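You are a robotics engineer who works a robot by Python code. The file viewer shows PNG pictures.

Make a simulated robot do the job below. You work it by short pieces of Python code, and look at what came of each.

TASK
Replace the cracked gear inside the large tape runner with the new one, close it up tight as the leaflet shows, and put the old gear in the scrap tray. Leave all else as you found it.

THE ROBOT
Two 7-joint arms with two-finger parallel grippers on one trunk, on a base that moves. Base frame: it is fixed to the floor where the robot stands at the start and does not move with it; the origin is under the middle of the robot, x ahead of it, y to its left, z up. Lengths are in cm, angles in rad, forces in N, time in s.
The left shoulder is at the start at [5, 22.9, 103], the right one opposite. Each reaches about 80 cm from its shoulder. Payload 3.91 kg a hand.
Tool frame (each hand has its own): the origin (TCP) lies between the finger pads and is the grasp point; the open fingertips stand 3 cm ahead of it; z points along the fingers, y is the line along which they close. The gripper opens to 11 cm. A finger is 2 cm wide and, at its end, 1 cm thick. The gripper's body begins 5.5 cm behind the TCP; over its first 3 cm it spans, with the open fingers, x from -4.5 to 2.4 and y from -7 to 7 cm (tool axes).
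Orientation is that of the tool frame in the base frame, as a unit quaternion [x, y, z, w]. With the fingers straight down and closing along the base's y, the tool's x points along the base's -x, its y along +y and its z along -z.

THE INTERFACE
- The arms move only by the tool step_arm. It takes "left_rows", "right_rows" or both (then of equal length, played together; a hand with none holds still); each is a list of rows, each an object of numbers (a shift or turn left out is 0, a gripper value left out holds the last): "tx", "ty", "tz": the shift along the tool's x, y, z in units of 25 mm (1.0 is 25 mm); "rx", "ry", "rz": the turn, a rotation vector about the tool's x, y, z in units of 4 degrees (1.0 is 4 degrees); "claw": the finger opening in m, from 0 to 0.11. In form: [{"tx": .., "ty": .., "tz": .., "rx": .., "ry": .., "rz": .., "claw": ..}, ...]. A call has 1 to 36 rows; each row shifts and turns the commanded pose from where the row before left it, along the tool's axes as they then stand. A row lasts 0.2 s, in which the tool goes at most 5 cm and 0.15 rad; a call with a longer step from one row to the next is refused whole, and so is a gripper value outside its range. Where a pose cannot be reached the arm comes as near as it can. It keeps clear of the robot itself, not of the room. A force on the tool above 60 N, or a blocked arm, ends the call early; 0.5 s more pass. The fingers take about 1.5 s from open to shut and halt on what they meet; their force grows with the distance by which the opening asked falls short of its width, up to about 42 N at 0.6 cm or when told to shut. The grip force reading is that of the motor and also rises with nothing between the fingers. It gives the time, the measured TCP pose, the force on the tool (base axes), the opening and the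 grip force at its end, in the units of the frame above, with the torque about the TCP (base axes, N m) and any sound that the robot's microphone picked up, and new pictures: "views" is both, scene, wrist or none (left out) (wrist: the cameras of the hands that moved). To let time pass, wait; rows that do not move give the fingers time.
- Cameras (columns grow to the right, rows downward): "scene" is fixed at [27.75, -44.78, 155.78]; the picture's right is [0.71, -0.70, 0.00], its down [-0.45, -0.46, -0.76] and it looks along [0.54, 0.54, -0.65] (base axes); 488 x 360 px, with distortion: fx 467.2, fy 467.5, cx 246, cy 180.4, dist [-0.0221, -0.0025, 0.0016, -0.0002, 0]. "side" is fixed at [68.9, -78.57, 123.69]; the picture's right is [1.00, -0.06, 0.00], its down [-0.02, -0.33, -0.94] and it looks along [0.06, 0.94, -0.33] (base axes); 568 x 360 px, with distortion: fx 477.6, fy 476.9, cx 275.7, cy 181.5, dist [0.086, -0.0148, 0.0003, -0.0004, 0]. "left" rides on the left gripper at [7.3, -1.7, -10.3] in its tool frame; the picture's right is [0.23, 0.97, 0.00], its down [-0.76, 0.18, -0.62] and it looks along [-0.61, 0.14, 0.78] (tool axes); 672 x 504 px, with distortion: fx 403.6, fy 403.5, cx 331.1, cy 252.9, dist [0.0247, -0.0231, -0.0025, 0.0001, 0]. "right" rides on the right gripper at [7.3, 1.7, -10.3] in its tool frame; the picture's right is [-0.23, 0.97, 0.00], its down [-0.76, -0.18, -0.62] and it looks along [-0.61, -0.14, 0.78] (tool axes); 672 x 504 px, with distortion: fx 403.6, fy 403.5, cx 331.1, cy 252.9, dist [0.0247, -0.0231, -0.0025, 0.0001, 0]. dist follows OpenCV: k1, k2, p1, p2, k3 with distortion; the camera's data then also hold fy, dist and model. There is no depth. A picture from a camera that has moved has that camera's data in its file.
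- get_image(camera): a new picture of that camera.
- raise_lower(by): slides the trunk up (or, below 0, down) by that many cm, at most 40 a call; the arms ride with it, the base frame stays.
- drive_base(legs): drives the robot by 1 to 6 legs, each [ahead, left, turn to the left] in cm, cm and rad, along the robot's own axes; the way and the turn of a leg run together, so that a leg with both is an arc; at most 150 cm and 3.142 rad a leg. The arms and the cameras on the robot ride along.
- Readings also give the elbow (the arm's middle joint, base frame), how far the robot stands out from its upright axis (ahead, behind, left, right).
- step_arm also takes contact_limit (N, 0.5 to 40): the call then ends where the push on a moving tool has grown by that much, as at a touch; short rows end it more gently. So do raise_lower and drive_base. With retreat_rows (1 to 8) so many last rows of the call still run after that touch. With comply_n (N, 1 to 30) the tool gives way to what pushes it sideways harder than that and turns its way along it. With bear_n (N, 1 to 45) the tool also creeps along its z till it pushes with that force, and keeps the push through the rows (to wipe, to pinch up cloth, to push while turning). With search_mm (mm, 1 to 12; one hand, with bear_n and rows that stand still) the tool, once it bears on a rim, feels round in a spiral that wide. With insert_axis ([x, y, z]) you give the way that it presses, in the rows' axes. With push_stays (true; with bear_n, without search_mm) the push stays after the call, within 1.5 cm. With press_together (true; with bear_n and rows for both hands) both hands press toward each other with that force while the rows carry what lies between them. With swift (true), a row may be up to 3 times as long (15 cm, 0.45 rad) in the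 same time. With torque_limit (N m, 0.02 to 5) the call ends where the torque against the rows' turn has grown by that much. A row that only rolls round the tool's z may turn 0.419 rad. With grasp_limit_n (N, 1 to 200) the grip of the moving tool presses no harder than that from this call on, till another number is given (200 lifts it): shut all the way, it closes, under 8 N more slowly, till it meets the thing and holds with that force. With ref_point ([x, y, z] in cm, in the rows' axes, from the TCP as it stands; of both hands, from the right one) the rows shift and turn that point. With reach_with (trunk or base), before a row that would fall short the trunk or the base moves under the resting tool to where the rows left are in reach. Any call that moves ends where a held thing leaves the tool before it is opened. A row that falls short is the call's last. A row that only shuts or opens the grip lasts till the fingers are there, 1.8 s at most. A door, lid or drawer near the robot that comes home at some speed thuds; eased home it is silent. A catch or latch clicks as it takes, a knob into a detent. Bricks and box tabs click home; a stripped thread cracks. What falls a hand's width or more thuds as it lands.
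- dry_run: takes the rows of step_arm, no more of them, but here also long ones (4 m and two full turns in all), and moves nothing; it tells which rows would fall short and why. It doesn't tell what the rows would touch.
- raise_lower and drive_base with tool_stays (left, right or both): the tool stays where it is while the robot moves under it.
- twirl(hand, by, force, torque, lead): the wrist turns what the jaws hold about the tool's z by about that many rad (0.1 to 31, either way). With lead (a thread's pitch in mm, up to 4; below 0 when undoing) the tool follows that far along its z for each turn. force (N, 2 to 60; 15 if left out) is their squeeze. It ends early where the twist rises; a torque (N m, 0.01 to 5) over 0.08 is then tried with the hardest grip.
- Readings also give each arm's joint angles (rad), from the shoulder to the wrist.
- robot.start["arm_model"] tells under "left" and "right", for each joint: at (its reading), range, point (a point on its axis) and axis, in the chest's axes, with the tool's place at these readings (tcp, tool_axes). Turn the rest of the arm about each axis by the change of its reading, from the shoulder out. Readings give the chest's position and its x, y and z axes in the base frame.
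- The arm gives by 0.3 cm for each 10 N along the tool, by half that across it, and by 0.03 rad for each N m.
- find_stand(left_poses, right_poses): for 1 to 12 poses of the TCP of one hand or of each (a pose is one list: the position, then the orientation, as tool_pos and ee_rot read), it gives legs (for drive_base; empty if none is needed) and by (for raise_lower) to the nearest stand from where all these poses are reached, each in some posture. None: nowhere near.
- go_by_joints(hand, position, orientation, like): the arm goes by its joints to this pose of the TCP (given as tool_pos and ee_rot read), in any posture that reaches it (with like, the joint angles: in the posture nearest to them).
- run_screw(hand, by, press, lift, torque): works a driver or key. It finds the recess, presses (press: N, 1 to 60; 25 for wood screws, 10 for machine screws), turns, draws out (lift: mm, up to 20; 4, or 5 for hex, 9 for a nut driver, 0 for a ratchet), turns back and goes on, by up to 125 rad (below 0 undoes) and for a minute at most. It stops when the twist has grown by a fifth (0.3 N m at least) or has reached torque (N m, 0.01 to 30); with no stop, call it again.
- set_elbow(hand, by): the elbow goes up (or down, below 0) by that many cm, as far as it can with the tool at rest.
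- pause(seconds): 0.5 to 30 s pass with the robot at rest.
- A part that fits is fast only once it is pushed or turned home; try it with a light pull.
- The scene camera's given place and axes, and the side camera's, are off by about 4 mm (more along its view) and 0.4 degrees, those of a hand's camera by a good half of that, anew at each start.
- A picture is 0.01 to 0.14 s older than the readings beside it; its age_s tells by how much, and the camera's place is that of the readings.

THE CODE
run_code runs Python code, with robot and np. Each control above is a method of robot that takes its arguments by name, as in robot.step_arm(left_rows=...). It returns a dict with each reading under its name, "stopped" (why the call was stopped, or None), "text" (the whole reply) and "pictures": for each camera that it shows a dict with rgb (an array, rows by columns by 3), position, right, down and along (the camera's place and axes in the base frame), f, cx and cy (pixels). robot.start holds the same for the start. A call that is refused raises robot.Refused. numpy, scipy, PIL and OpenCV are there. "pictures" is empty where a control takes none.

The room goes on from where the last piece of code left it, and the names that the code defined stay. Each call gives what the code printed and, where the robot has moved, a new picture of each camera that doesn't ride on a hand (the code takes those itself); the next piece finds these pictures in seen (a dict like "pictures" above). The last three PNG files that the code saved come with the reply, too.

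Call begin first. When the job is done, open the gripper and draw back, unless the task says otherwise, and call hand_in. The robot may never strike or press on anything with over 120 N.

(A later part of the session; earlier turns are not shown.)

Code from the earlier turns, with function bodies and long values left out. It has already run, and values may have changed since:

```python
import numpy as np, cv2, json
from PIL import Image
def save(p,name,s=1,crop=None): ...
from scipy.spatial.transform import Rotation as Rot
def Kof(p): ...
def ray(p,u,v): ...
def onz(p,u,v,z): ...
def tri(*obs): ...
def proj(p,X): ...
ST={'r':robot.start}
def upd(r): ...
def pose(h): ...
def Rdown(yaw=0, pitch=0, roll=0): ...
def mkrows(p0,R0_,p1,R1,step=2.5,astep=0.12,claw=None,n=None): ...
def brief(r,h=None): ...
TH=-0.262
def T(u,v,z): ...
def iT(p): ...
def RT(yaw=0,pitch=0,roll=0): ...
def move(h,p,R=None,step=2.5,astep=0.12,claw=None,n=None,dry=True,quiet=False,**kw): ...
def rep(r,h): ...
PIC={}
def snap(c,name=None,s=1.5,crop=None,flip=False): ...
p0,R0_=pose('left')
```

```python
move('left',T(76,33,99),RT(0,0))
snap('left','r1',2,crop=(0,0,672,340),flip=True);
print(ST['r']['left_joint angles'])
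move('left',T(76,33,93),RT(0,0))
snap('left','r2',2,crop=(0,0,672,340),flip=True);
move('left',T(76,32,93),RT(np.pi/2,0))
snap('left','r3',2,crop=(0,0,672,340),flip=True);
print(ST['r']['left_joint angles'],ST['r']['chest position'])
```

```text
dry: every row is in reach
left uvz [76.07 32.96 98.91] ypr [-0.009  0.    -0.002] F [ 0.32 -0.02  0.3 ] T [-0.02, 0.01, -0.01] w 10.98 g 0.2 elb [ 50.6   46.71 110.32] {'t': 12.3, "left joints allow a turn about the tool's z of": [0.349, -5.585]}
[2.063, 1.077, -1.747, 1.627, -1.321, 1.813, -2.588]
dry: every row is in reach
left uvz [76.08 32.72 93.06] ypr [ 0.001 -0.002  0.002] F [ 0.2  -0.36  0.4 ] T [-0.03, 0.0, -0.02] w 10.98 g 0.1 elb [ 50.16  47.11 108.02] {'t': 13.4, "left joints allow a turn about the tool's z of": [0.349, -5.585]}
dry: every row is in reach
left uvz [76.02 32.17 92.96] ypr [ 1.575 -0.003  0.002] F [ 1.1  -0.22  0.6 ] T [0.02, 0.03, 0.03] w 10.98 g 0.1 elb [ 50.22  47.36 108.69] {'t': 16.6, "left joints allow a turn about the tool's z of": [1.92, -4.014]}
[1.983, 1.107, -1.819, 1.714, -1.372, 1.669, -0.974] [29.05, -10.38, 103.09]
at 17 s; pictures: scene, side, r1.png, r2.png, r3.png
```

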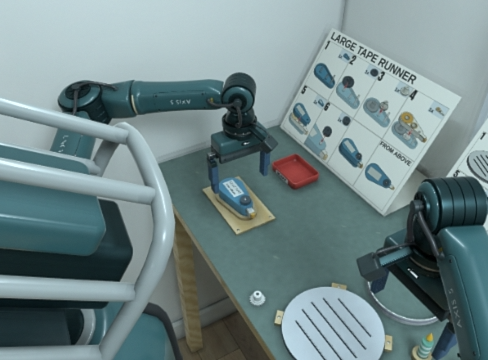

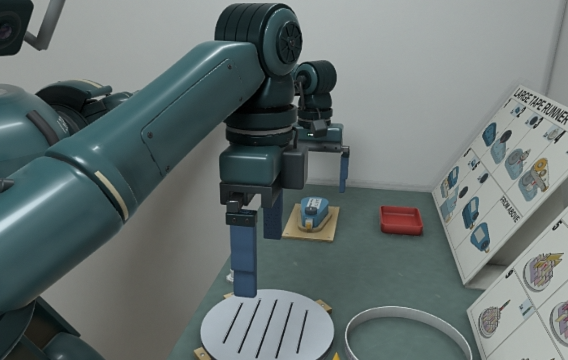

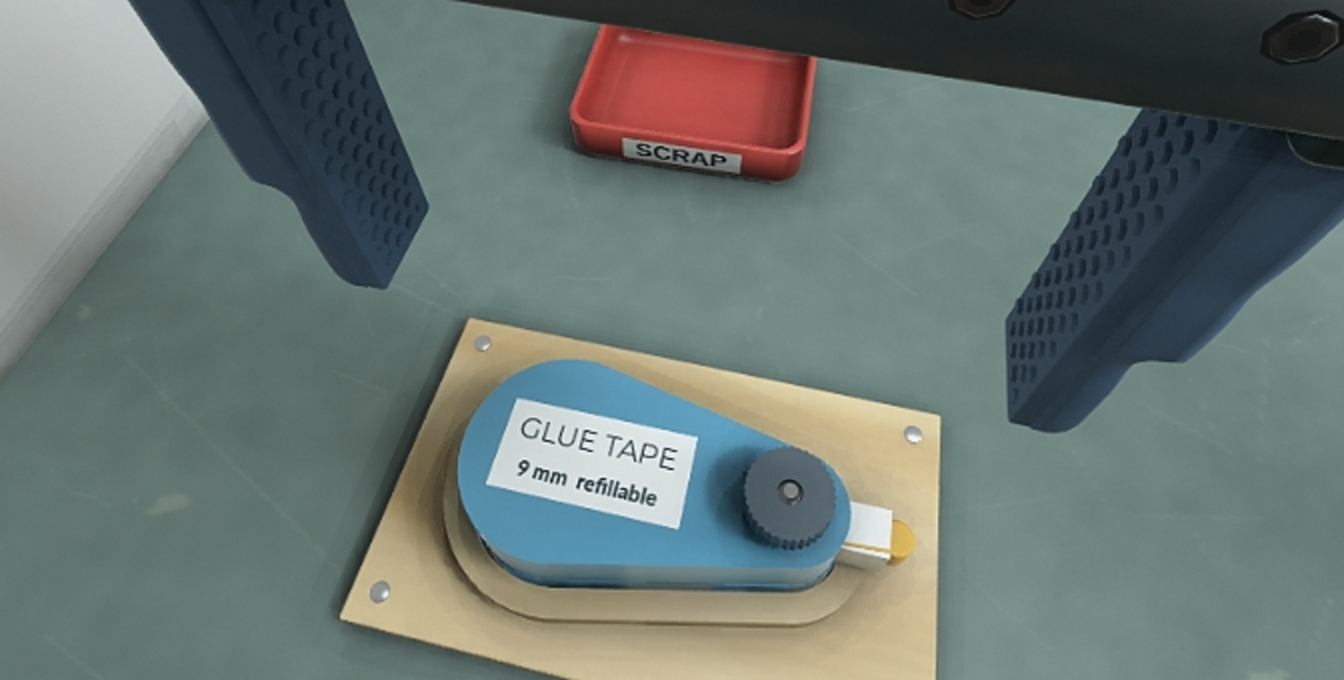

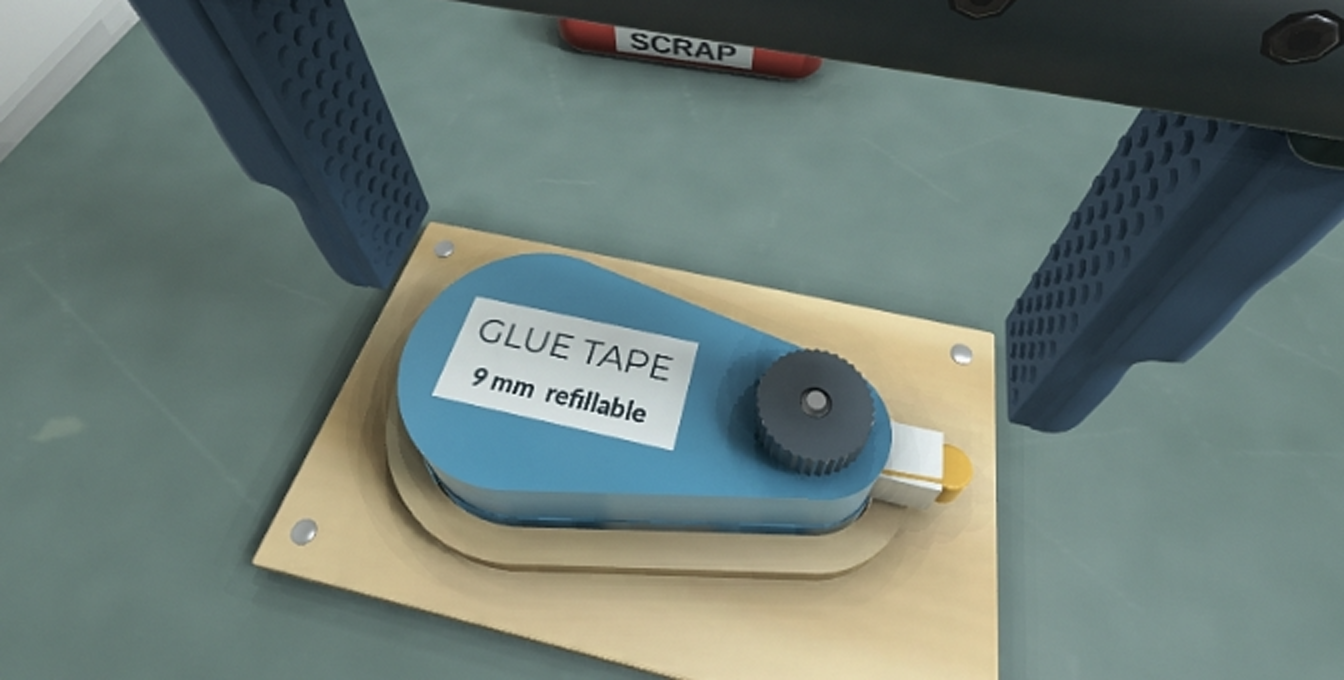

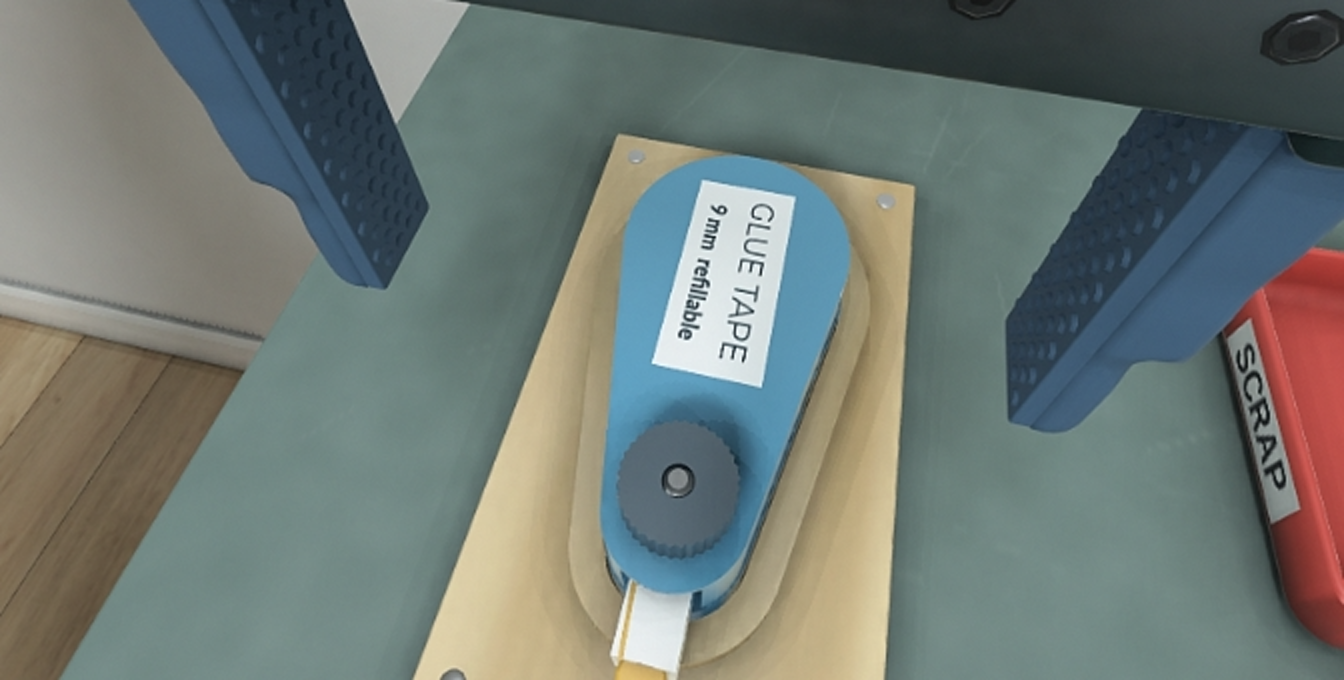

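```python
CMD={}
CMD['left']=pose('left')
LOG=[]
def go(h,p=None,R=None,step=2.5,astep=0.12,claw=None,n=None,quiet=False,dry=False,extra=0,**kw):
    p0,R0_=CMD[h]
    if p is None: p=p0
    if R is None: R=R0_
    p=np.array(p,float)
    rows=mkrows(p0,R0_,p,R,step,astep,claw,n)+[{'tx':0.}]*extra
    if dry:
        d=robot.dry_run(**{h+'_rows':rows[:36]})
        if 'every row is in reach' not in d['text']:
            print('dry:',d['text'][:600]); raise RuntimeError('not in reach')
    for i in range(0,len(rows),36):
        r=upd(robot.step_arm(**{h+'_rows':rows[i:i+36]},**kw))
        if r['stopped']: break
    if r['stopped'] or any(k in kw for k in('bear_n','comply_n')): CMD[h]=pose(h)
    else: CMD[h]=(p,R)
    if not quiet or r['stopped']: rep(r,h)
    return r
VW=[]
def view(name,h='left'):
    p=robot.get_image(camera=h)['pictures'][h]
    p['read']=pose(h);p['cmd']=CMD[h];PIC[name]=p
    return p
specs=[((76,32,93),90,0,0),((76,35,92),135,0,0),((76,34,93),180,0,0),((76,34,96),225,0,0),((76,33,93),265,0,0),((76,36,98),180,0,0),((79,35,96),90,0,0),((73,37,93),90,0,0),((76,34,92),45,0,0),((77,34,92),0,0,0),((73,34,93),0,0.4,0),((76,34,95),0,-0.0,0.3),((76,34,95),90,0.35,0)]
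for i,(pp,y,pi,ro) in enumerate(specs):
    r=go('left',T(*pp),RT(np.radians(y),pi,ro),dry=True,quiet=True)
    p=view('c%d'%i);VW.append('c%d'%i)
    print(i,iT(p['read'][0]-p['cmd'][0]),(p['read'][1]*p['cmd'][1].inv()).as_rotvec().round(4),iT(r['left_elbow']),r['chest position'])
ims=[PIC[n]['rgb'][:330][::-1,::-1] for n in VW]
ims+= [np.zeros_like(ims[0])]*(15-len(ims))
save(np.vstack([np.hstack(ims[i*3:i*3+3]) for i in range(5)]),'m.png',0.8)
```

```text
0 [ 0.09  0.08 -0.02] [ 0.0052 -0.0035  0.001 ] [ 50.22  47.36 108.69] [29.05, -10.38, 103.09]
1 [0.19 0.16 0.05] [ 0.0045 -0.0003  0.0002] [ 49.08  48.15 108.19] [28.97, -10.33, 102.86]
2 [0.06 0.01 0.12] [ 0.0034 -0.0045 -0.0009] [ 49.52  47.57 109.01] [29.17, -10.36, 102.89]
3 [0.14 0.03 0.08] [ 0.0054 -0.0048 -0.0034] [ 49.63  47.34 110.49] [29.17, -10.35, 102.94]
4 [0.08 0.11 0.08] [ 0.0067 -0.0026 -0.0034] [ 49.73  47.22 109.9 ] [29.13, -10.24, 103.03]
5 [-0.    0.13  0.  ] [-0.0042 -0.0015 -0.0009] [ 48.93  47.65 110.39] [29.12, -10.37, 103.04]
6 [0.05 0.08 0.07] [-0.0023 -0.0068  0.001 ] [ 51.39  46.1  109.83] [29.06, -10.31, 102.75]
7 [0.22 0.12 0.03] [-0.0011 -0.0084  0.001 ] [ 46.19  49.28 107.06] [29.05, -10.29, 102.75]
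8 [0.17 0.17 0.07] [ 0.003  -0.0033 -0.0039] [ 49.7   47.65 107.83] [29.07, -10.32, 102.76]
9 [0.13 0.05 0.09] [ 0.0037 -0.0025 -0.0048] [ 50.7   47.41 107.98] [29.2, -10.29, 103.11]
10 [0.06 0.06 0.07] [ 0.0039 -0.0028 -0.0013] [ 41.32  50.98 104.73] [29.21, -10.29, 103.11]
11 [0.01 0.06 0.03] [ 0.007  -0.0053 -0.0043] [ 52.26  46.05 110.12] [29.19, -10.26, 103.08]
12 [0.02 0.04 0.04] [ 0.0063 -0.0053  0.002 ] [ 52.41  45.7  110.23] [29.13, -10.31, 102.94]
at 41 s; pictures: scene, side, m.png
```

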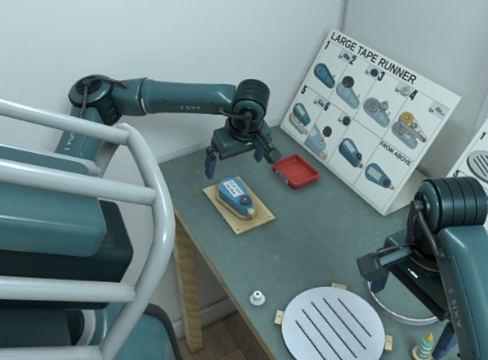

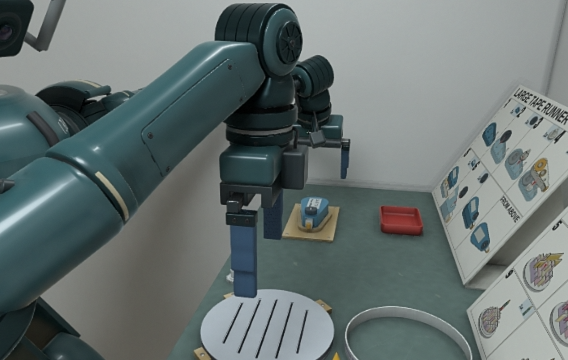

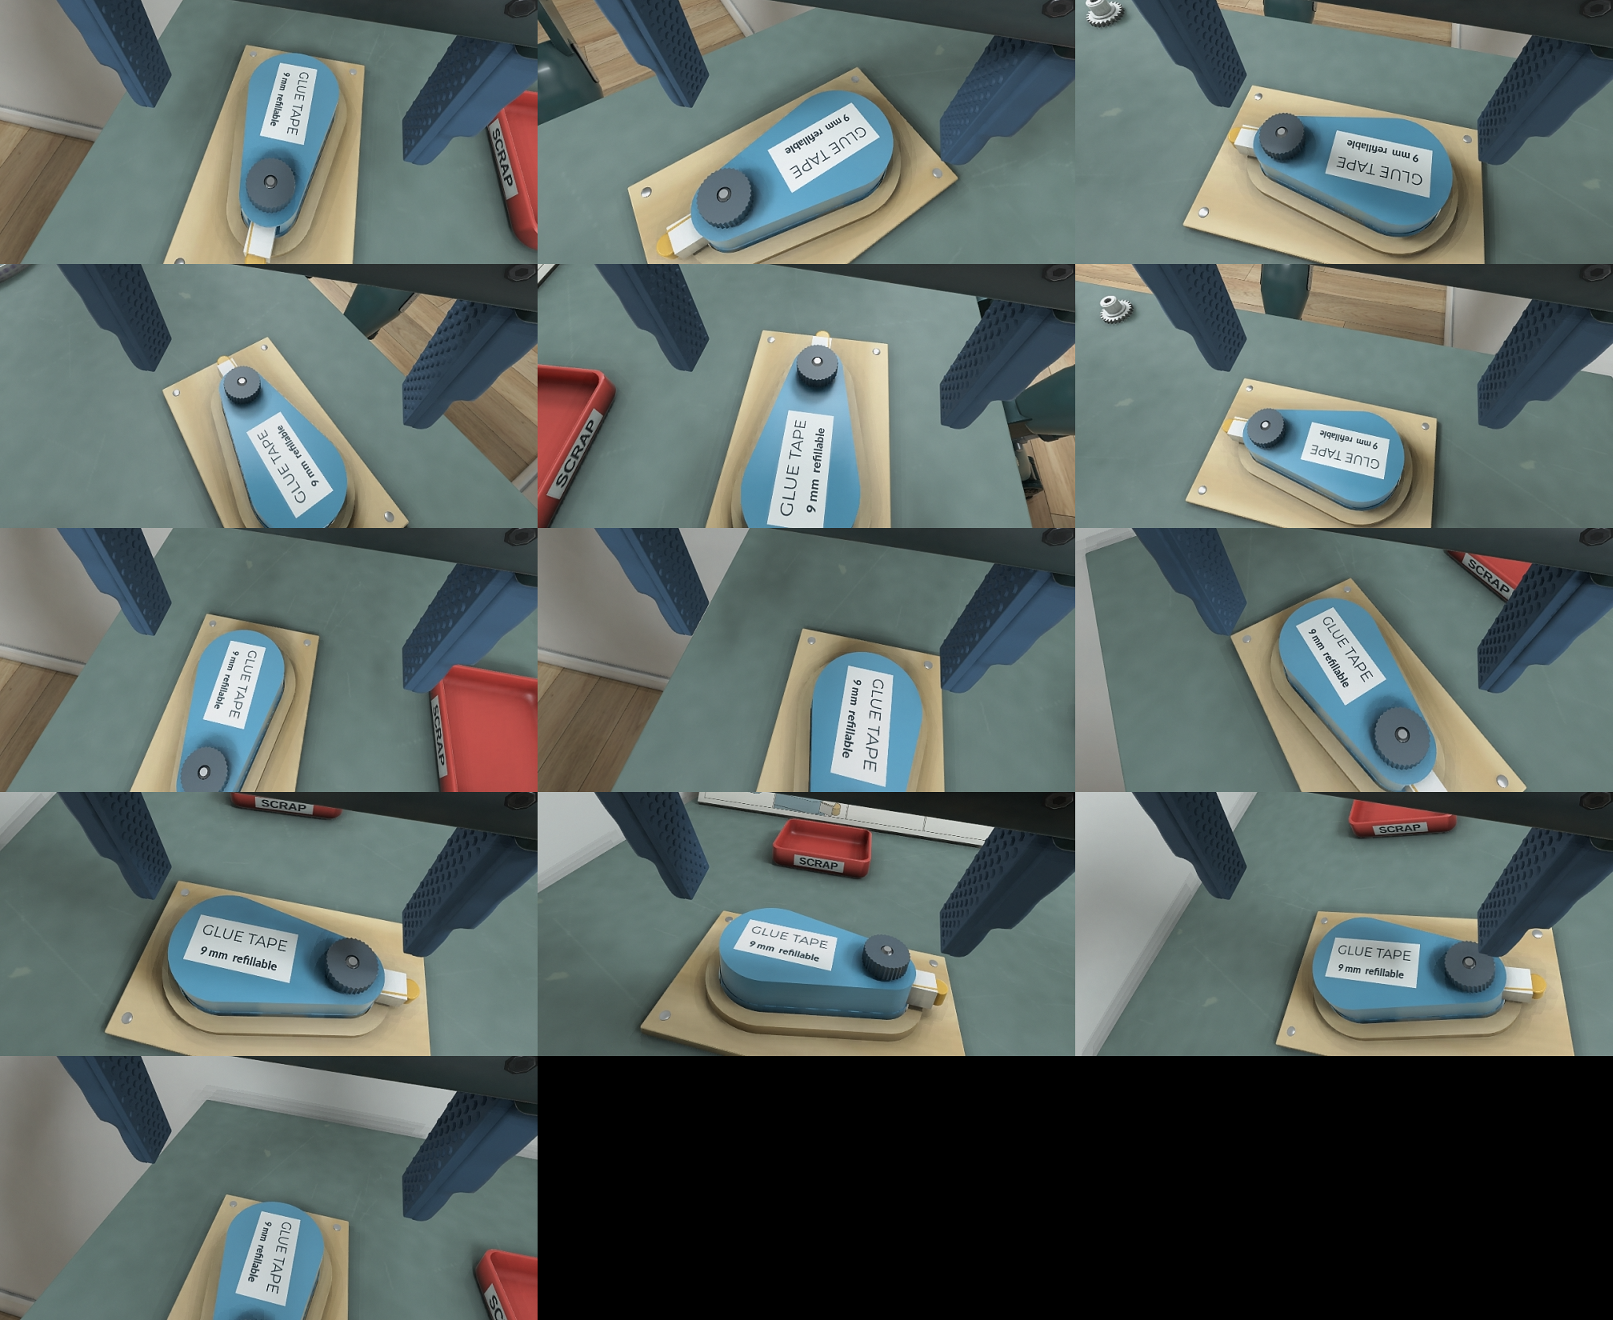

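```python
from scipy.optimize import least_squares
from scipy.ndimage import map_coordinates, gaussian_filter
def fl(X,Y,s=2,crop=(0,0,672,340)):
    return crop[2]-1-((X+.5)/s-.5), crop[3]-1-((Y+.5)/s-.5)
r2,r3=PIC['r2'],PIC['r3']
def t2(a,b):
    x,e=tri((r2,*fl(*a)),(r3,*fl(*b))); return iT(x),e
for a,b in [((477,297),(795,196)),((698,343),(762,387)),((674,450),(652,362)),((432,395),(702,180)),((430,223),(914,185)),((252,563),(618,135)),((816,402),(678,480)),((443,249),(885,201)),((303,531),(636,157))]:
    print(t2(a,b))
print(iT(onz(r2,*fl(994,333),82.7)))
# nominal camera in tool frame
for n in ['c0','c3','c10']:
    p=PIC[n];P,R=p['read']
    print(R.inv().apply(p['position']-P).round(3),R.inv().apply(np.array([p['right'],p['down'],p['along']])).round(4).tolist())
```

```text
(array([77.85, 38.62, 85.38]), [0.22, 0.22])
(array([77.87, 32.92, 85.39]), [0.23, 0.23])
(array([75.21, 32.89, 85.47]), [0.25, 0.25])
(array([75.22, 38.67, 85.29]), [0.21, 0.21])
(array([81.6 , 42.42, 82.18]), [0.22, 0.22])
(array([71.42, 42.53, 81.94]), [0.22, 0.22])
(array([76.53, 30.05, 86.55]), [0.23, 0.23])
(array([80.74, 41.58, 82.19]), [0.18, 0.18])
(array([72.34, 41.63, 82.06]), [0.2, 0.2])
[81.25 25.03 82.7 ]
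[  7.359  -1.807 -10.39 ] [[0.2259, 0.9742, -0.0004], [-0.7612, 0.1763, -0.6241], [-0.608, 0.1412, 0.7813]]
[  7.414  -1.719 -10.376] [[0.2295, 0.9733, 0.0016], [-0.7594, 0.1801, -0.6251], [-0.6088, 0.1422, 0.7804]]
[  7.258  -1.531 -10.208] [[0.2283, 0.9736, 0.0013], [-0.7615, 0.1795, -0.6227], [-0.6065, 0.1412, 0.7824]]
at 41 s; pictures: none, as the robot has not moved
```

```python
RB=Rot.from_euler('z',-TH)  # base->table
KK=Kof(r2);DD=np.array(r2['dist'],float)
def ortho(M):
    u,s,vt=np.linalg.svd(M);return u@vt
CAMN={'left':(np.array([7.3,-1.7,-10.3]),ortho(np.array([[0.228,0.9737,0],[-0.7607,0.1785,-0.624],[-0.6078,0.1418,0.7813]]))),
      'right':(np.array([7.3,1.7,-10.3]),ortho(np.array([[-0.228,0.9737,0],[-0.7607,-0.1785,-0.624],[-0.6078,-0.1418,0.7813]])))}
CAL={'left':np.zeros(6),'right':np.zeros(6)}
def camfrom(P,R,cal=None,h='left'):
    # P,R: tool pose in base; returns camera pos, Rm (rows right,down,along) in table frame
    if cal is None: cal=CAL[h]
    t,M=CAMN[h]
    Pt=RB.apply(P);Rt=RB*R
    return Pt+Rt.apply(t+cal[:3]),(Rt*Rot.from_rotvec(cal[3:])).apply(M)
def pj(cam,X):
    c=(np.atleast_2d(X)-cam[0])@cam[1].T
    x=c[:,0]/c[:,2];y=c[:,1]/c[:,2];r=x*x+y*y
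    k1,k2,p1,p2,_=DD;f=1+k1*r+k2*r*r
    return np.c_[KK[0,0]*(x*f+2*p1*x*y+p2*(r+2*x*x))+KK[0,2],KK[1,1]*(y*f+p1*(r+2*y*y)+2*p2*x*y)+KK[1,2]]
def rays(cam,uv):
    n=cv2.undistortPoints(np.array(uv,float).reshape(-1,1,2),KK,DD)[:,0]
    return np.c_[n,np.ones(len(n))]@cam[1]
def bp(cam,uv,z):
    d=rays(cam,uv);return cam[0]+d*((z-cam[0][2])/d[:,2])[:,None]
def dcam(cam,d): # perturb: shift and rotation
    return cam[0]+d[:3],Rot.from_rotvec(d[3:]).apply(cam[1])
def findedge(ch,uv,nrm,w,sign):
    s=np.arange(-w,w+.01,0.25)
    tg=np.c_[-nrm[:,1],nrm[:,0]]
    prof=0
    for k in(-1,0,1):
        P=uv[:,None,:]+nrm[:,None,:]*s[None,:,None]+k*tg[:,None,:]
        prof=prof+map_coordinates(ch,[P[...,1],P[...,0]],order=1,mode='nearest')/3
    g=gaussian_filter(prof,(0,3),order=(0,1),mode='nearest')*4
    g=np.abs(g) if sign==0 else g*sign
    i=np.clip(g.argmax(1),1,len(s)-2);a=np.arange(len(uv))
    gm,g0,gp=g[a,i-1],g[a,i],g[a,i+1]
    off=s[i]+0.25*np.clip(0.5*(gm-gp)/(gm-2*g0+gp-1e-9),-1,1)
    ok=(i>1)&(i<len(s)-2)&(uv[:,0]>4)&(uv[:,0]<667)&(uv[:,1]>4)&(uv[:,1]<400)
    return uv+nrm*off[:,None],g0,ok
def rectpts(q,n=10,m=0.1):
    cu,cv_,a,hu,hv,z=q
    t=np.linspace(-1+m,1-m,n);P=[];N=[]
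    for sg in(1,-1):
        P+= [np.c_[sg*hu+0*t,t*hv],np.c_[t*hu,sg*hv+0*t]];N+=[np.tile([sg,0],(n,1)),np.tile([0,sg],(n,1))]
    P=np.vstack(P);N=np.vstack(N);Rz=np.array([[np.cos(a),-np.sin(a)],[np.sin(a),np.cos(a)]])
    return np.c_[P@Rz.T+[cu,cv_],np.full(len(P),z)],np.c_[N@Rz.T,np.zeros(len(P))]
def imn(cam,P,N):
    Tg=np.c_[-N[:,1],N[:,0],N[:,2]*0]
    uv=pj(cam,P);t=pj(cam,P+Tg*0.02)-uv;t/=np.linalg.norm(t,axis=1)[:,None]
    n=np.c_[t[:,1],-t[:,0]];s=np.sign(((pj(cam,P+N*0.02)-uv)*n).sum(1))
    return uv,n*s[:,None]
def chan(p,kind):
    im=p['rgb'].astype(float)
    return {'R':im[...,0],'G':im[...,1],'B':im[...,2],'Y':im.mean(2),'BR':im[...,2]-im[...,0]}[kind]
off=np.mean([PIC[n]['read'][0]-PIC[n]['cmd'][0] for n in VW],0)
roff=Rot.from_rotvec(np.mean([(PIC[n]['read'][1]*PIC[n]['cmd'][1].inv()).as_rotvec() for n in VW],0))
print(off,roff.as_rotvec())
for n in VW: PIC[n]['cmd2']=(PIC[n]['cmd'][0]+off,roff*PIC[n]['cmd'][1])
lab=np.array([76.54,35.78,0,1.32,2.87,85.38]);brd=np.array([76.5,33.7,0,5.1,8.8,82.1])
cal=np.zeros(6);dv=np.zeros((len(VW),6))
def collect(w):
    ob=[]
    for i,n in enumerate(VW):
        cam=dcam(camfrom(*PIC[n]['cmd2'],cal),dv[i]);o=[]
        for q,thr in((lab,12),(brd,10)):
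            P,N=rectpts(q,12);uv,nr=imn(cam,P,N)
            e,g,ok=findedge(chan(PIC[n],'R'),uv,nr,w,-1)
            o.append((e,nr,ok&(g>thr)))
        ob.append(o)
    return ob
def res(x,ob,sp,sr):
    cal=x[:6];lab=x[6:12];brd=x[12:18];dv=x[18:].reshape(-1,6);out=[]
    for i,n in enumerate(VW):
        cam=dcam(camfrom(*PIC[n]['cmd2'],cal),dv[i])
        for q,(e,nr,ok) in zip((lab,brd),ob[i]):
            P,N=rectpts(q,12);out.append((((pj(cam,P)-e)*nr).sum(1))[ok]/0.4)
    out=np.concatenate(out);out=np.sign(out)*np.sqrt(np.log1p(out**2))
    return np.r_[out,(dv[:,:3]/sp).ravel(),(dv[:,3:]/sr).ravel(),cal[:3]/0.3,cal[3:]/0.005]
for w in (12,8,4,3):
    ob=collect(w)
    s=least_squares(res,np.r_[cal,lab,brd,dv.ravel()],args=(ob,0.07,0.003),x_scale='jac',max_nfev=30)
    x=s.x;cal=x[:6];lab=x[6:12];brd=x[12:18];dv=x[18:].reshape(-1,6)
    print(w,s.cost,len(s.fun),cal.round(4),lab.round(3),brd.round(3))
print(dv.round(3))
def overlay(p,cam,pts,name,s=3,crop=(100,0,560,330),cols=None):
    im=cv2.resize(p['rgb'],None,fx=s,fy=s,interpolation=cv2.INTER_CUBIC).copy()
    for k,P in enumerate(pts):
        c=[(255,0,0),(0,255,0),(255,0,255),(255,255,0),(0,255,255)][k%5]
        for u,v in pj(cam,P): cv2.circle(im,(int(round((u+.5)*s-.5)),int(round((v+.5)*s-.5))),1,c,-1)
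    im=im[crop[1]*s:crop[3]*s,crop[0]*s:crop[2]*s][::-1,::-1]
    Image.fromarray(im).save(name)
for i in (2,9): overlay(PIC[VW[i]],dcam(camfrom(*PIC[VW[i]]['cmd2'],cal),dv[i]),[rectpts(lab)[0],rectpts(brd)[0]],'o%d.png'%i)
```

```text
[0.11297182 0.05745265 0.05461538] [ 0.00319638 -0.00397464 -0.00134194]
12 134.14234060569635 1096 [-0.0867  0.2145  0.0452 -0.0014  0.0017  0.0003] [7.6259e+01 3.5737e+01 3.0000e-03 1.3090e+00 2.8150e+00 8.5670e+01] [7.6266e+01 3.3730e+01 4.0000e-03 5.0090e+00 8.5290e+00 8.2574e+01]
8 64.7114936929188 1112 [-0.0844  0.2165  0.0448 -0.0014  0.0016  0.0004] [7.6259e+01 3.5734e+01 3.0000e-03 1.3090e+00 2.8150e+00 8.5676e+01] [7.6267e+01 3.3727e+01 4.0000e-03 5.0070e+00 8.5270e+00 8.2582e+01]
4 55.88702743173649 1109 [-0.0842  0.2166  0.044  -0.0014  0.0016  0.0005] [7.6259e+01 3.5734e+01 3.0000e-03 1.3090e+00 2.8150e+00 8.5678e+01] [7.6267e+01 3.3727e+01 4.0000e-03 5.0070e+00 8.5270e+00 8.2583e+01]
3 36.168559563842855 1100 [-0.0834  0.2156  0.0478 -0.0014  0.0016  0.0004] [7.6259e+01 3.5734e+01 3.0000e-03 1.3090e+00 2.8150e+00 8.5670e+01] [7.6267e+01 3.3727e+01 4.0000e-03 5.0080e+00 8.5280e+00 8.2575e+01]
[[ 0.039 -0.063 -0.026  0.002  0.     0.002]
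 [ 0.04   0.046 -0.01   0.     0.004  0.001]
 [ 0.031 -0.04  -0.004  0.    -0.    -0.   ]
 [-0.     0.024  0.029  0.001  0.001  0.   ]
 [-0.001 -0.003  0.029  0.002  0.002  0.001]
 [-0.071 -0.019 -0.041 -0.004  0.001 -0.001]
 [-0.07  -0.012  0.019 -0.002 -0.002  0.001]
 [ 0.003  0.032  0.026 -0.001 -0.005  0.001]
 [ 0.064  0.04   0.001  0.001  0.003 -0.002]
 [ 0.015 -0.007 -0.022 -0.001  0.    -0.004]
 [ 0.016  0.009 -0.048  0.     0.001  0.001]
 [-0.063  0.008  0.025  0.001  0.001 -0.001]
 [-0.002 -0.013  0.022  0.002 -0.     0.001]]
at 41 s; pictures: o2.png, o9.png
```

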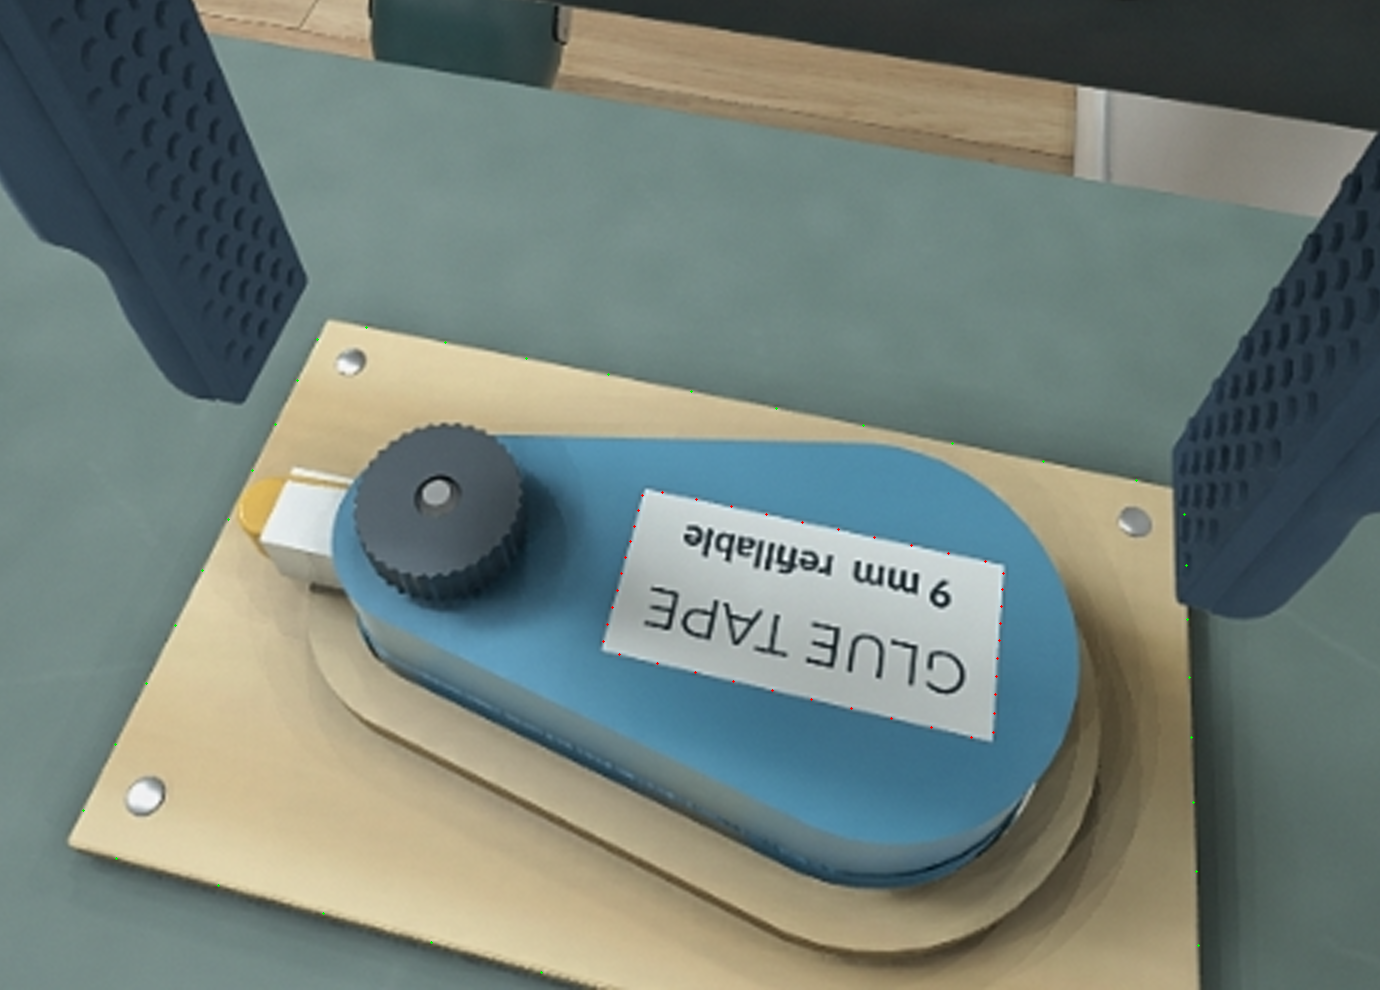

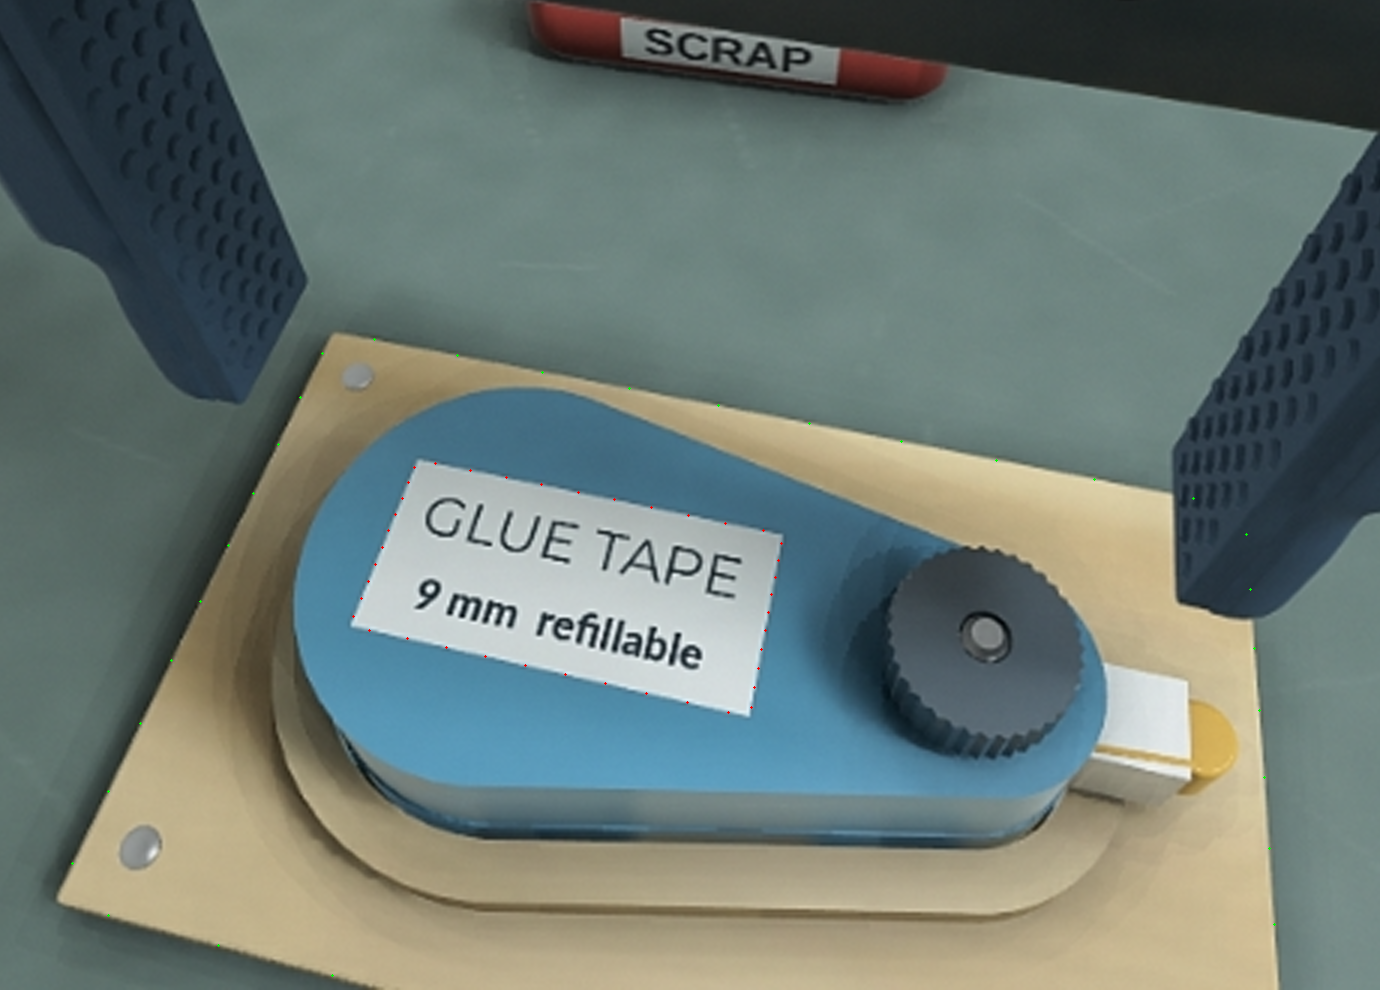

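```python
np.set_printoptions(suppress=True,linewidth=160)
CAL['left']=cal.copy();LAB=lab.copy();BRD=brd.copy()
CMD['left']=(CMD['left'][0]+off,roff*CMD['left'][1])
for i,n in enumerate(VW): PIC[n]['cam']=dcam(camfrom(*PIC[n]['cmd2'],cal),dv[i])
def circ(q,n=24,a0=0,a1=2*np.pi):
    a=np.linspace(a0,a1,n,endpoint=False);N=np.c_[np.cos(a),np.sin(a),0*a]
    return np.array([q[0],q[1],q[2]])+N*q[3],N
def tear(q,n=12):
    cu,cv_,a,L,r1,r2_,z=q   # small circle centre, angle, distance to big centre, radii
    b=np.arcsin((r1-r2_)/L)
    a1=np.linspace(-b,np.pi+b,2*n);a2=np.linspace(np.pi+b,2*np.pi-b,n)
    N1=np.c_[np.cos(a1),np.sin(a1)];N2=np.c_[np.cos(a2),np.sin(a2)]
    P1=N1*r1+[0,L];P2=N2*r2_
    t=np.linspace(0,1,n+2)[1:-1,None]
    P=np.vstack([P1,P1[-1]*(1-t)+P2[0]*t,P2,P2[-1]*(1-t)+P1[0]*t]);N=np.vstack([N1,np.tile(N1[-1],(n,1)),N2,np.tile(N1[0],(n,1))])
    Rz=np.array([[np.cos(a),-np.sin(a)],[np.sin(a),np.cos(a)]])
    return np.c_[P@Rz.T+[cu,cv_],np.full(len(P),z)],np.c_[N@Rz.T,np.zeros(len(P))]
def fitshape(fn,q0,names,ch,sign,ws=(5,3,2),thr=4,free=None,mask=None,verbose=True):
    q=np.array(q0,float);free=list(range(len(q))) if free is None else list(free)
    for w in ws:
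        ob=[]
        for n in names:
            cam=PIC[n]['cam'];P,N=fn(q);uv,nr=imn(cam,P,N)
            e,g,ok=findedge(chan(PIC[n],ch),uv,nr,w,sign);ok=ok&(g>thr)
            if mask: ok=ok&mask(cam,P,N)
            ob.append((cam,e,nr,ok))
        def f(x):
            qq=q.copy();qq[free]=x;P,_=fn(qq)
            return np.concatenate([((pj(c,P)-e)*nr).sum(1)[ok] for c,e,nr,ok in ob])
        s=least_squares(f,q[free],loss='cauchy',f_scale=0.5);q[free]=s.x
    if verbose: print(q.round(3),'n',len(s.fun),'med',np.median(np.abs(s.fun)).round(2))
    return q
far=lambda cam,P,N:((P-cam[0])*N).sum(1)>0
near=lambda cam,P,N:((P-cam[0])*N).sum(1)<0
vs=[n for n in VW if n not in('c7','c12')]
def triT(obs):
    A=np.zeros((3,3));b=np.zeros(3);Rr=[]
    for cam,uv in obs:
        d=rays(cam,[uv])[0];d/=np.linalg.norm(d);M=np.eye(3)-np.outer(d,d);A+=M;b+=M@cam[0];Rr.append((cam[0],M))
    x=np.linalg.solve(A,b);return x.round(3),[round(float(np.linalg.norm(M@(x-o))),3) for o,M in Rr]
cr=(100,0,560,330)
x,e=triT([(PIC['c2']['cam'],fl(436,492,3,cr)),(PIC['c9']['cam'],fl(986,635,3,cr))]);print(x,e)
stud=fitshape(circ,[*x,0.16],vs,'Y',-1,ws=(3,2))
nut=fitshape(circ,[*x,1.15],vs,'B',1,mask=far)
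cov=fitshape(tear,[76.27,30.1,0,6.6,2.9,1.6,85.65],vs,'BR',-1,ws=(8,5,3,2),mask=far)
for i in (2,10): overlay(PIC[VW[i]],PIC[VW[i]]['cam'],[circ(stud)[0],circ(nut)[0],tear(cov)[0]],'o%d.png'%i)
```

```text
[76.268 30.113 86.841] [0.009, 0.009]
[76.278 30.117 86.867  0.198] n 264 med 0.11
[76.28  30.117 86.707  1.24 ] n 118 med 0.24
code12:11: RuntimeWarning: invalid value encountered in arcsin
  b=np.arcsin((r1-r2_)/L)
[76.278 29.915  0.003  6.829  2.957  1.608 85.645] n 405 med 0.07
at 41 s; pictures: o2.png, o10.png
```

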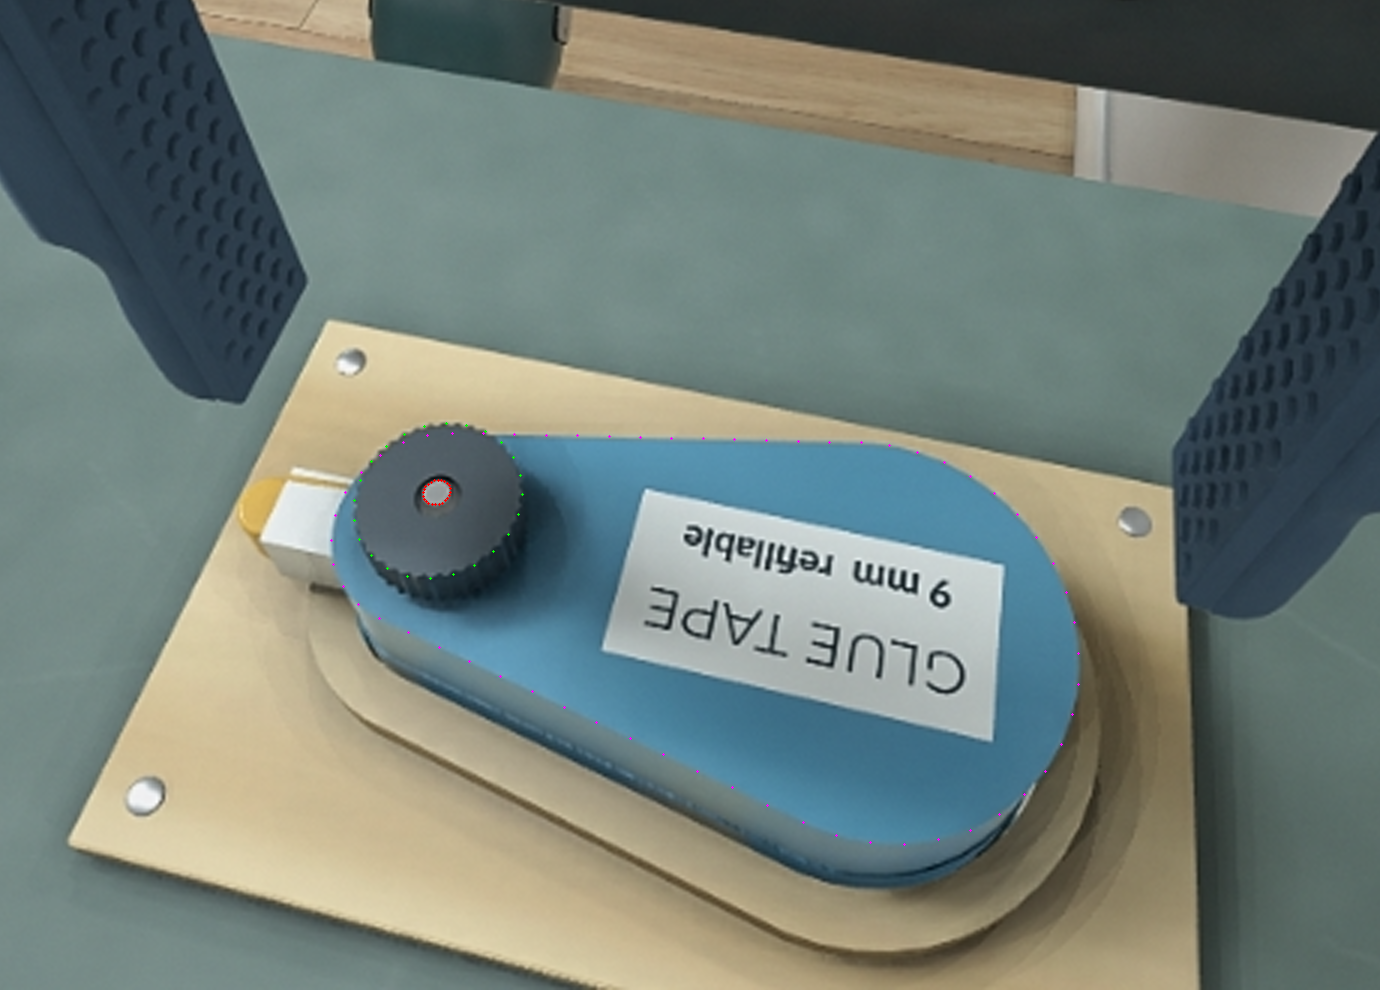

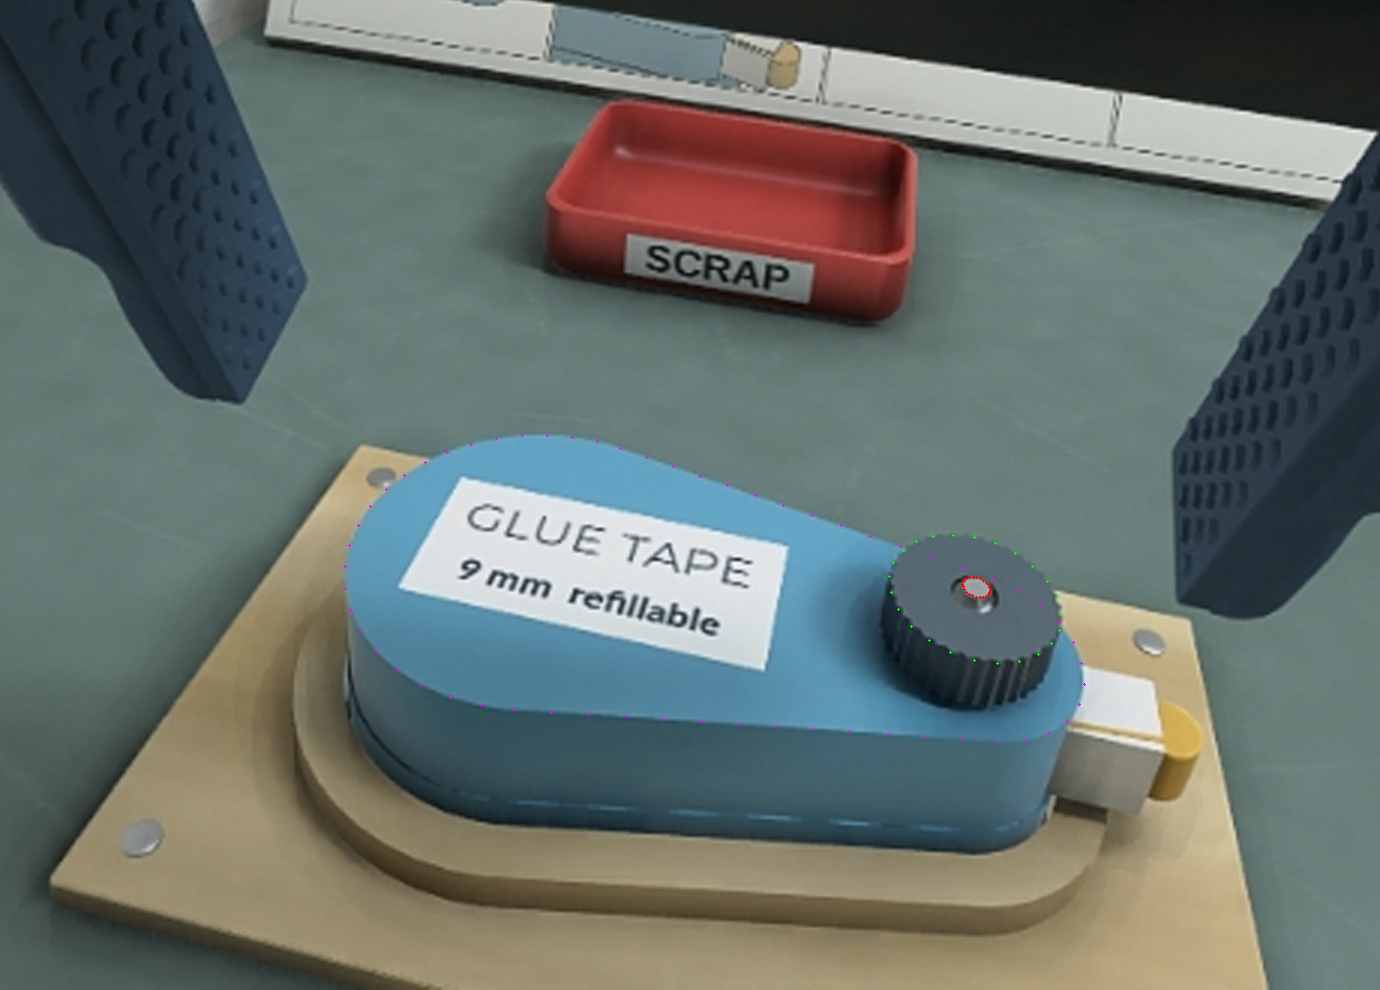

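```python
camT=(CAMN['left'][0]+cal[:3],Rot.from_rotvec(cal[3:]).apply(CAMN['left'][1]))
def ony(uv,y):
    d=rays(camT,[uv])[0];return (camT[0]+d*(y-camT[0][1])/d[1]).round(2)
print([ony(fl(*a,3,cr),y) for a,y in (((243,402),5.5),((307,277),5.5),((1178,600),-5.5),((1173,450),-5.5))])
def toolfrom(cam,h='left'):
    t,M=CAMN[h];c=CAL[h]
    Mt=Rot.from_rotvec(c[3:]).apply(M)
    Rt=Rot.from_matrix(cam[1].T@Mt);return cam[0]-Rt.apply(t+c[:3]),Rt
def ypr(Rt): return ((Rt*Rot.from_quat([0,1,0,0]).inv()).as_euler('ZYX')*[1,-1,1])
FEAT={'brd':(lambda:rectpts(BRD,30,0.04),'R',-1,10),'lab':(lambda:rectpts(LAB,12),'R',-1,12)}
def locate(name,feats=('brd',),h='left',ws=(8,4,2.5),verbose=True):
    p=PIC[name];c0=camfrom(*p['read'],h=h);d=np.zeros(6)
    Pt=RB.apply(p['read'][0])
    def mk(d):
        Rr=Rot.from_rotvec(d[3:]);return Pt+d[:3]+Rr.apply(c0[0]-Pt),Rr.apply(c0[1])
    for w in ws:
        ob=[]
        for k in feats:
            fn,ch,sg,thr=FEAT[k];P,N=fn();uv,nr=imn(mk(d),P,N)
            im=chan(p,ch);e,g,ok=findedge(im,uv,nr,w,sg);ok&=g>thr
            if k=='brd':
                br=chan(p,'BR');ins=e-nr*3;out=e+nr*3
                ok&=map_coordinates(br,[ins[:,1],ins[:,0]],order=1)<-20
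                rgb=[map_coordinates(chan(p,c),[out[:,1],out[:,0]],order=1) for c in 'RGB']
                ok&=(rgb[1]>rgb[2]-4)&(rgb[1]>rgb[0])
            ob.append((P[ok],e[ok],nr[ok]))
        def f(d):
            c=mk(d);o=np.concatenate([((pj(c,P)-e)*nr).sum(1) for P,e,nr in ob if len(P)])/0.4
            return np.r_[np.sign(o)*np.sqrt(np.log1p(o**2)),d[:3]/0.07,d[3:]/0.003]
        s=least_squares(f,d,x_scale=[.1]*3+[.005]*3);d=s.x
    p['cam']=mk(d);P,Rt=toolfrom(p['cam'],h);p['tool']=(P,Rt)
    if verbose: print(name,'tool',P.round(3),'ypr',ypr(Rt).round(4),'d',d.round(3),'n',[len(o[0]) for o in ob],'med',np.median(np.abs(s.fun[:-6])*0.4).round(2))
    return P,Rt
def show(name,s=3,crop=(100,0,560,330),fn=None):
    im=PIC[name]['rgb'][crop[1]:crop[3],crop[0]:crop[2]][::-1,::-1].copy();save(im,(fn or name)+'.png',s)
go('left',T(76.28,30.117,92),RT(0),claw=0.04,dry=True,extra=3)
view('a');locate('a',('brd','lab'));locate('a');show('a')
```

```text
[array([1.06, 5.5 , 2.63]), array([-0.83,  5.5 ,  2.57]), array([ 1.07, -5.5 ,  2.53]), array([-0.81, -5.5 ,  2.59])]
left uvz [76.27 30.1  91.95] ypr [ 0.001 -0.006 -0.001] F [ 0.08 -0.29 -1.4 ] T [0.02, 0.03, 0.0] w 3.98 g 0.0 elb [ 51.7   46.91 107.63] {'t': 44.0, "left joints allow a turn about the tool's z of": [0.524, -5.411]}
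a tool [76.245 30.033 91.926] ypr [-0.0001 -0.0041 -0.0015] d [-0.021 -0.068 -0.024 -0.001 -0.002 -0.001] n [95, 44] med 0.05
a tool [76.25  30.033 91.926] ypr [-0.0001 -0.0046 -0.0015] d [-0.016 -0.068 -0.024 -0.001 -0.001 -0.001] n [95] med 0.05
at 44 s; pictures: scene, side, a.png
```

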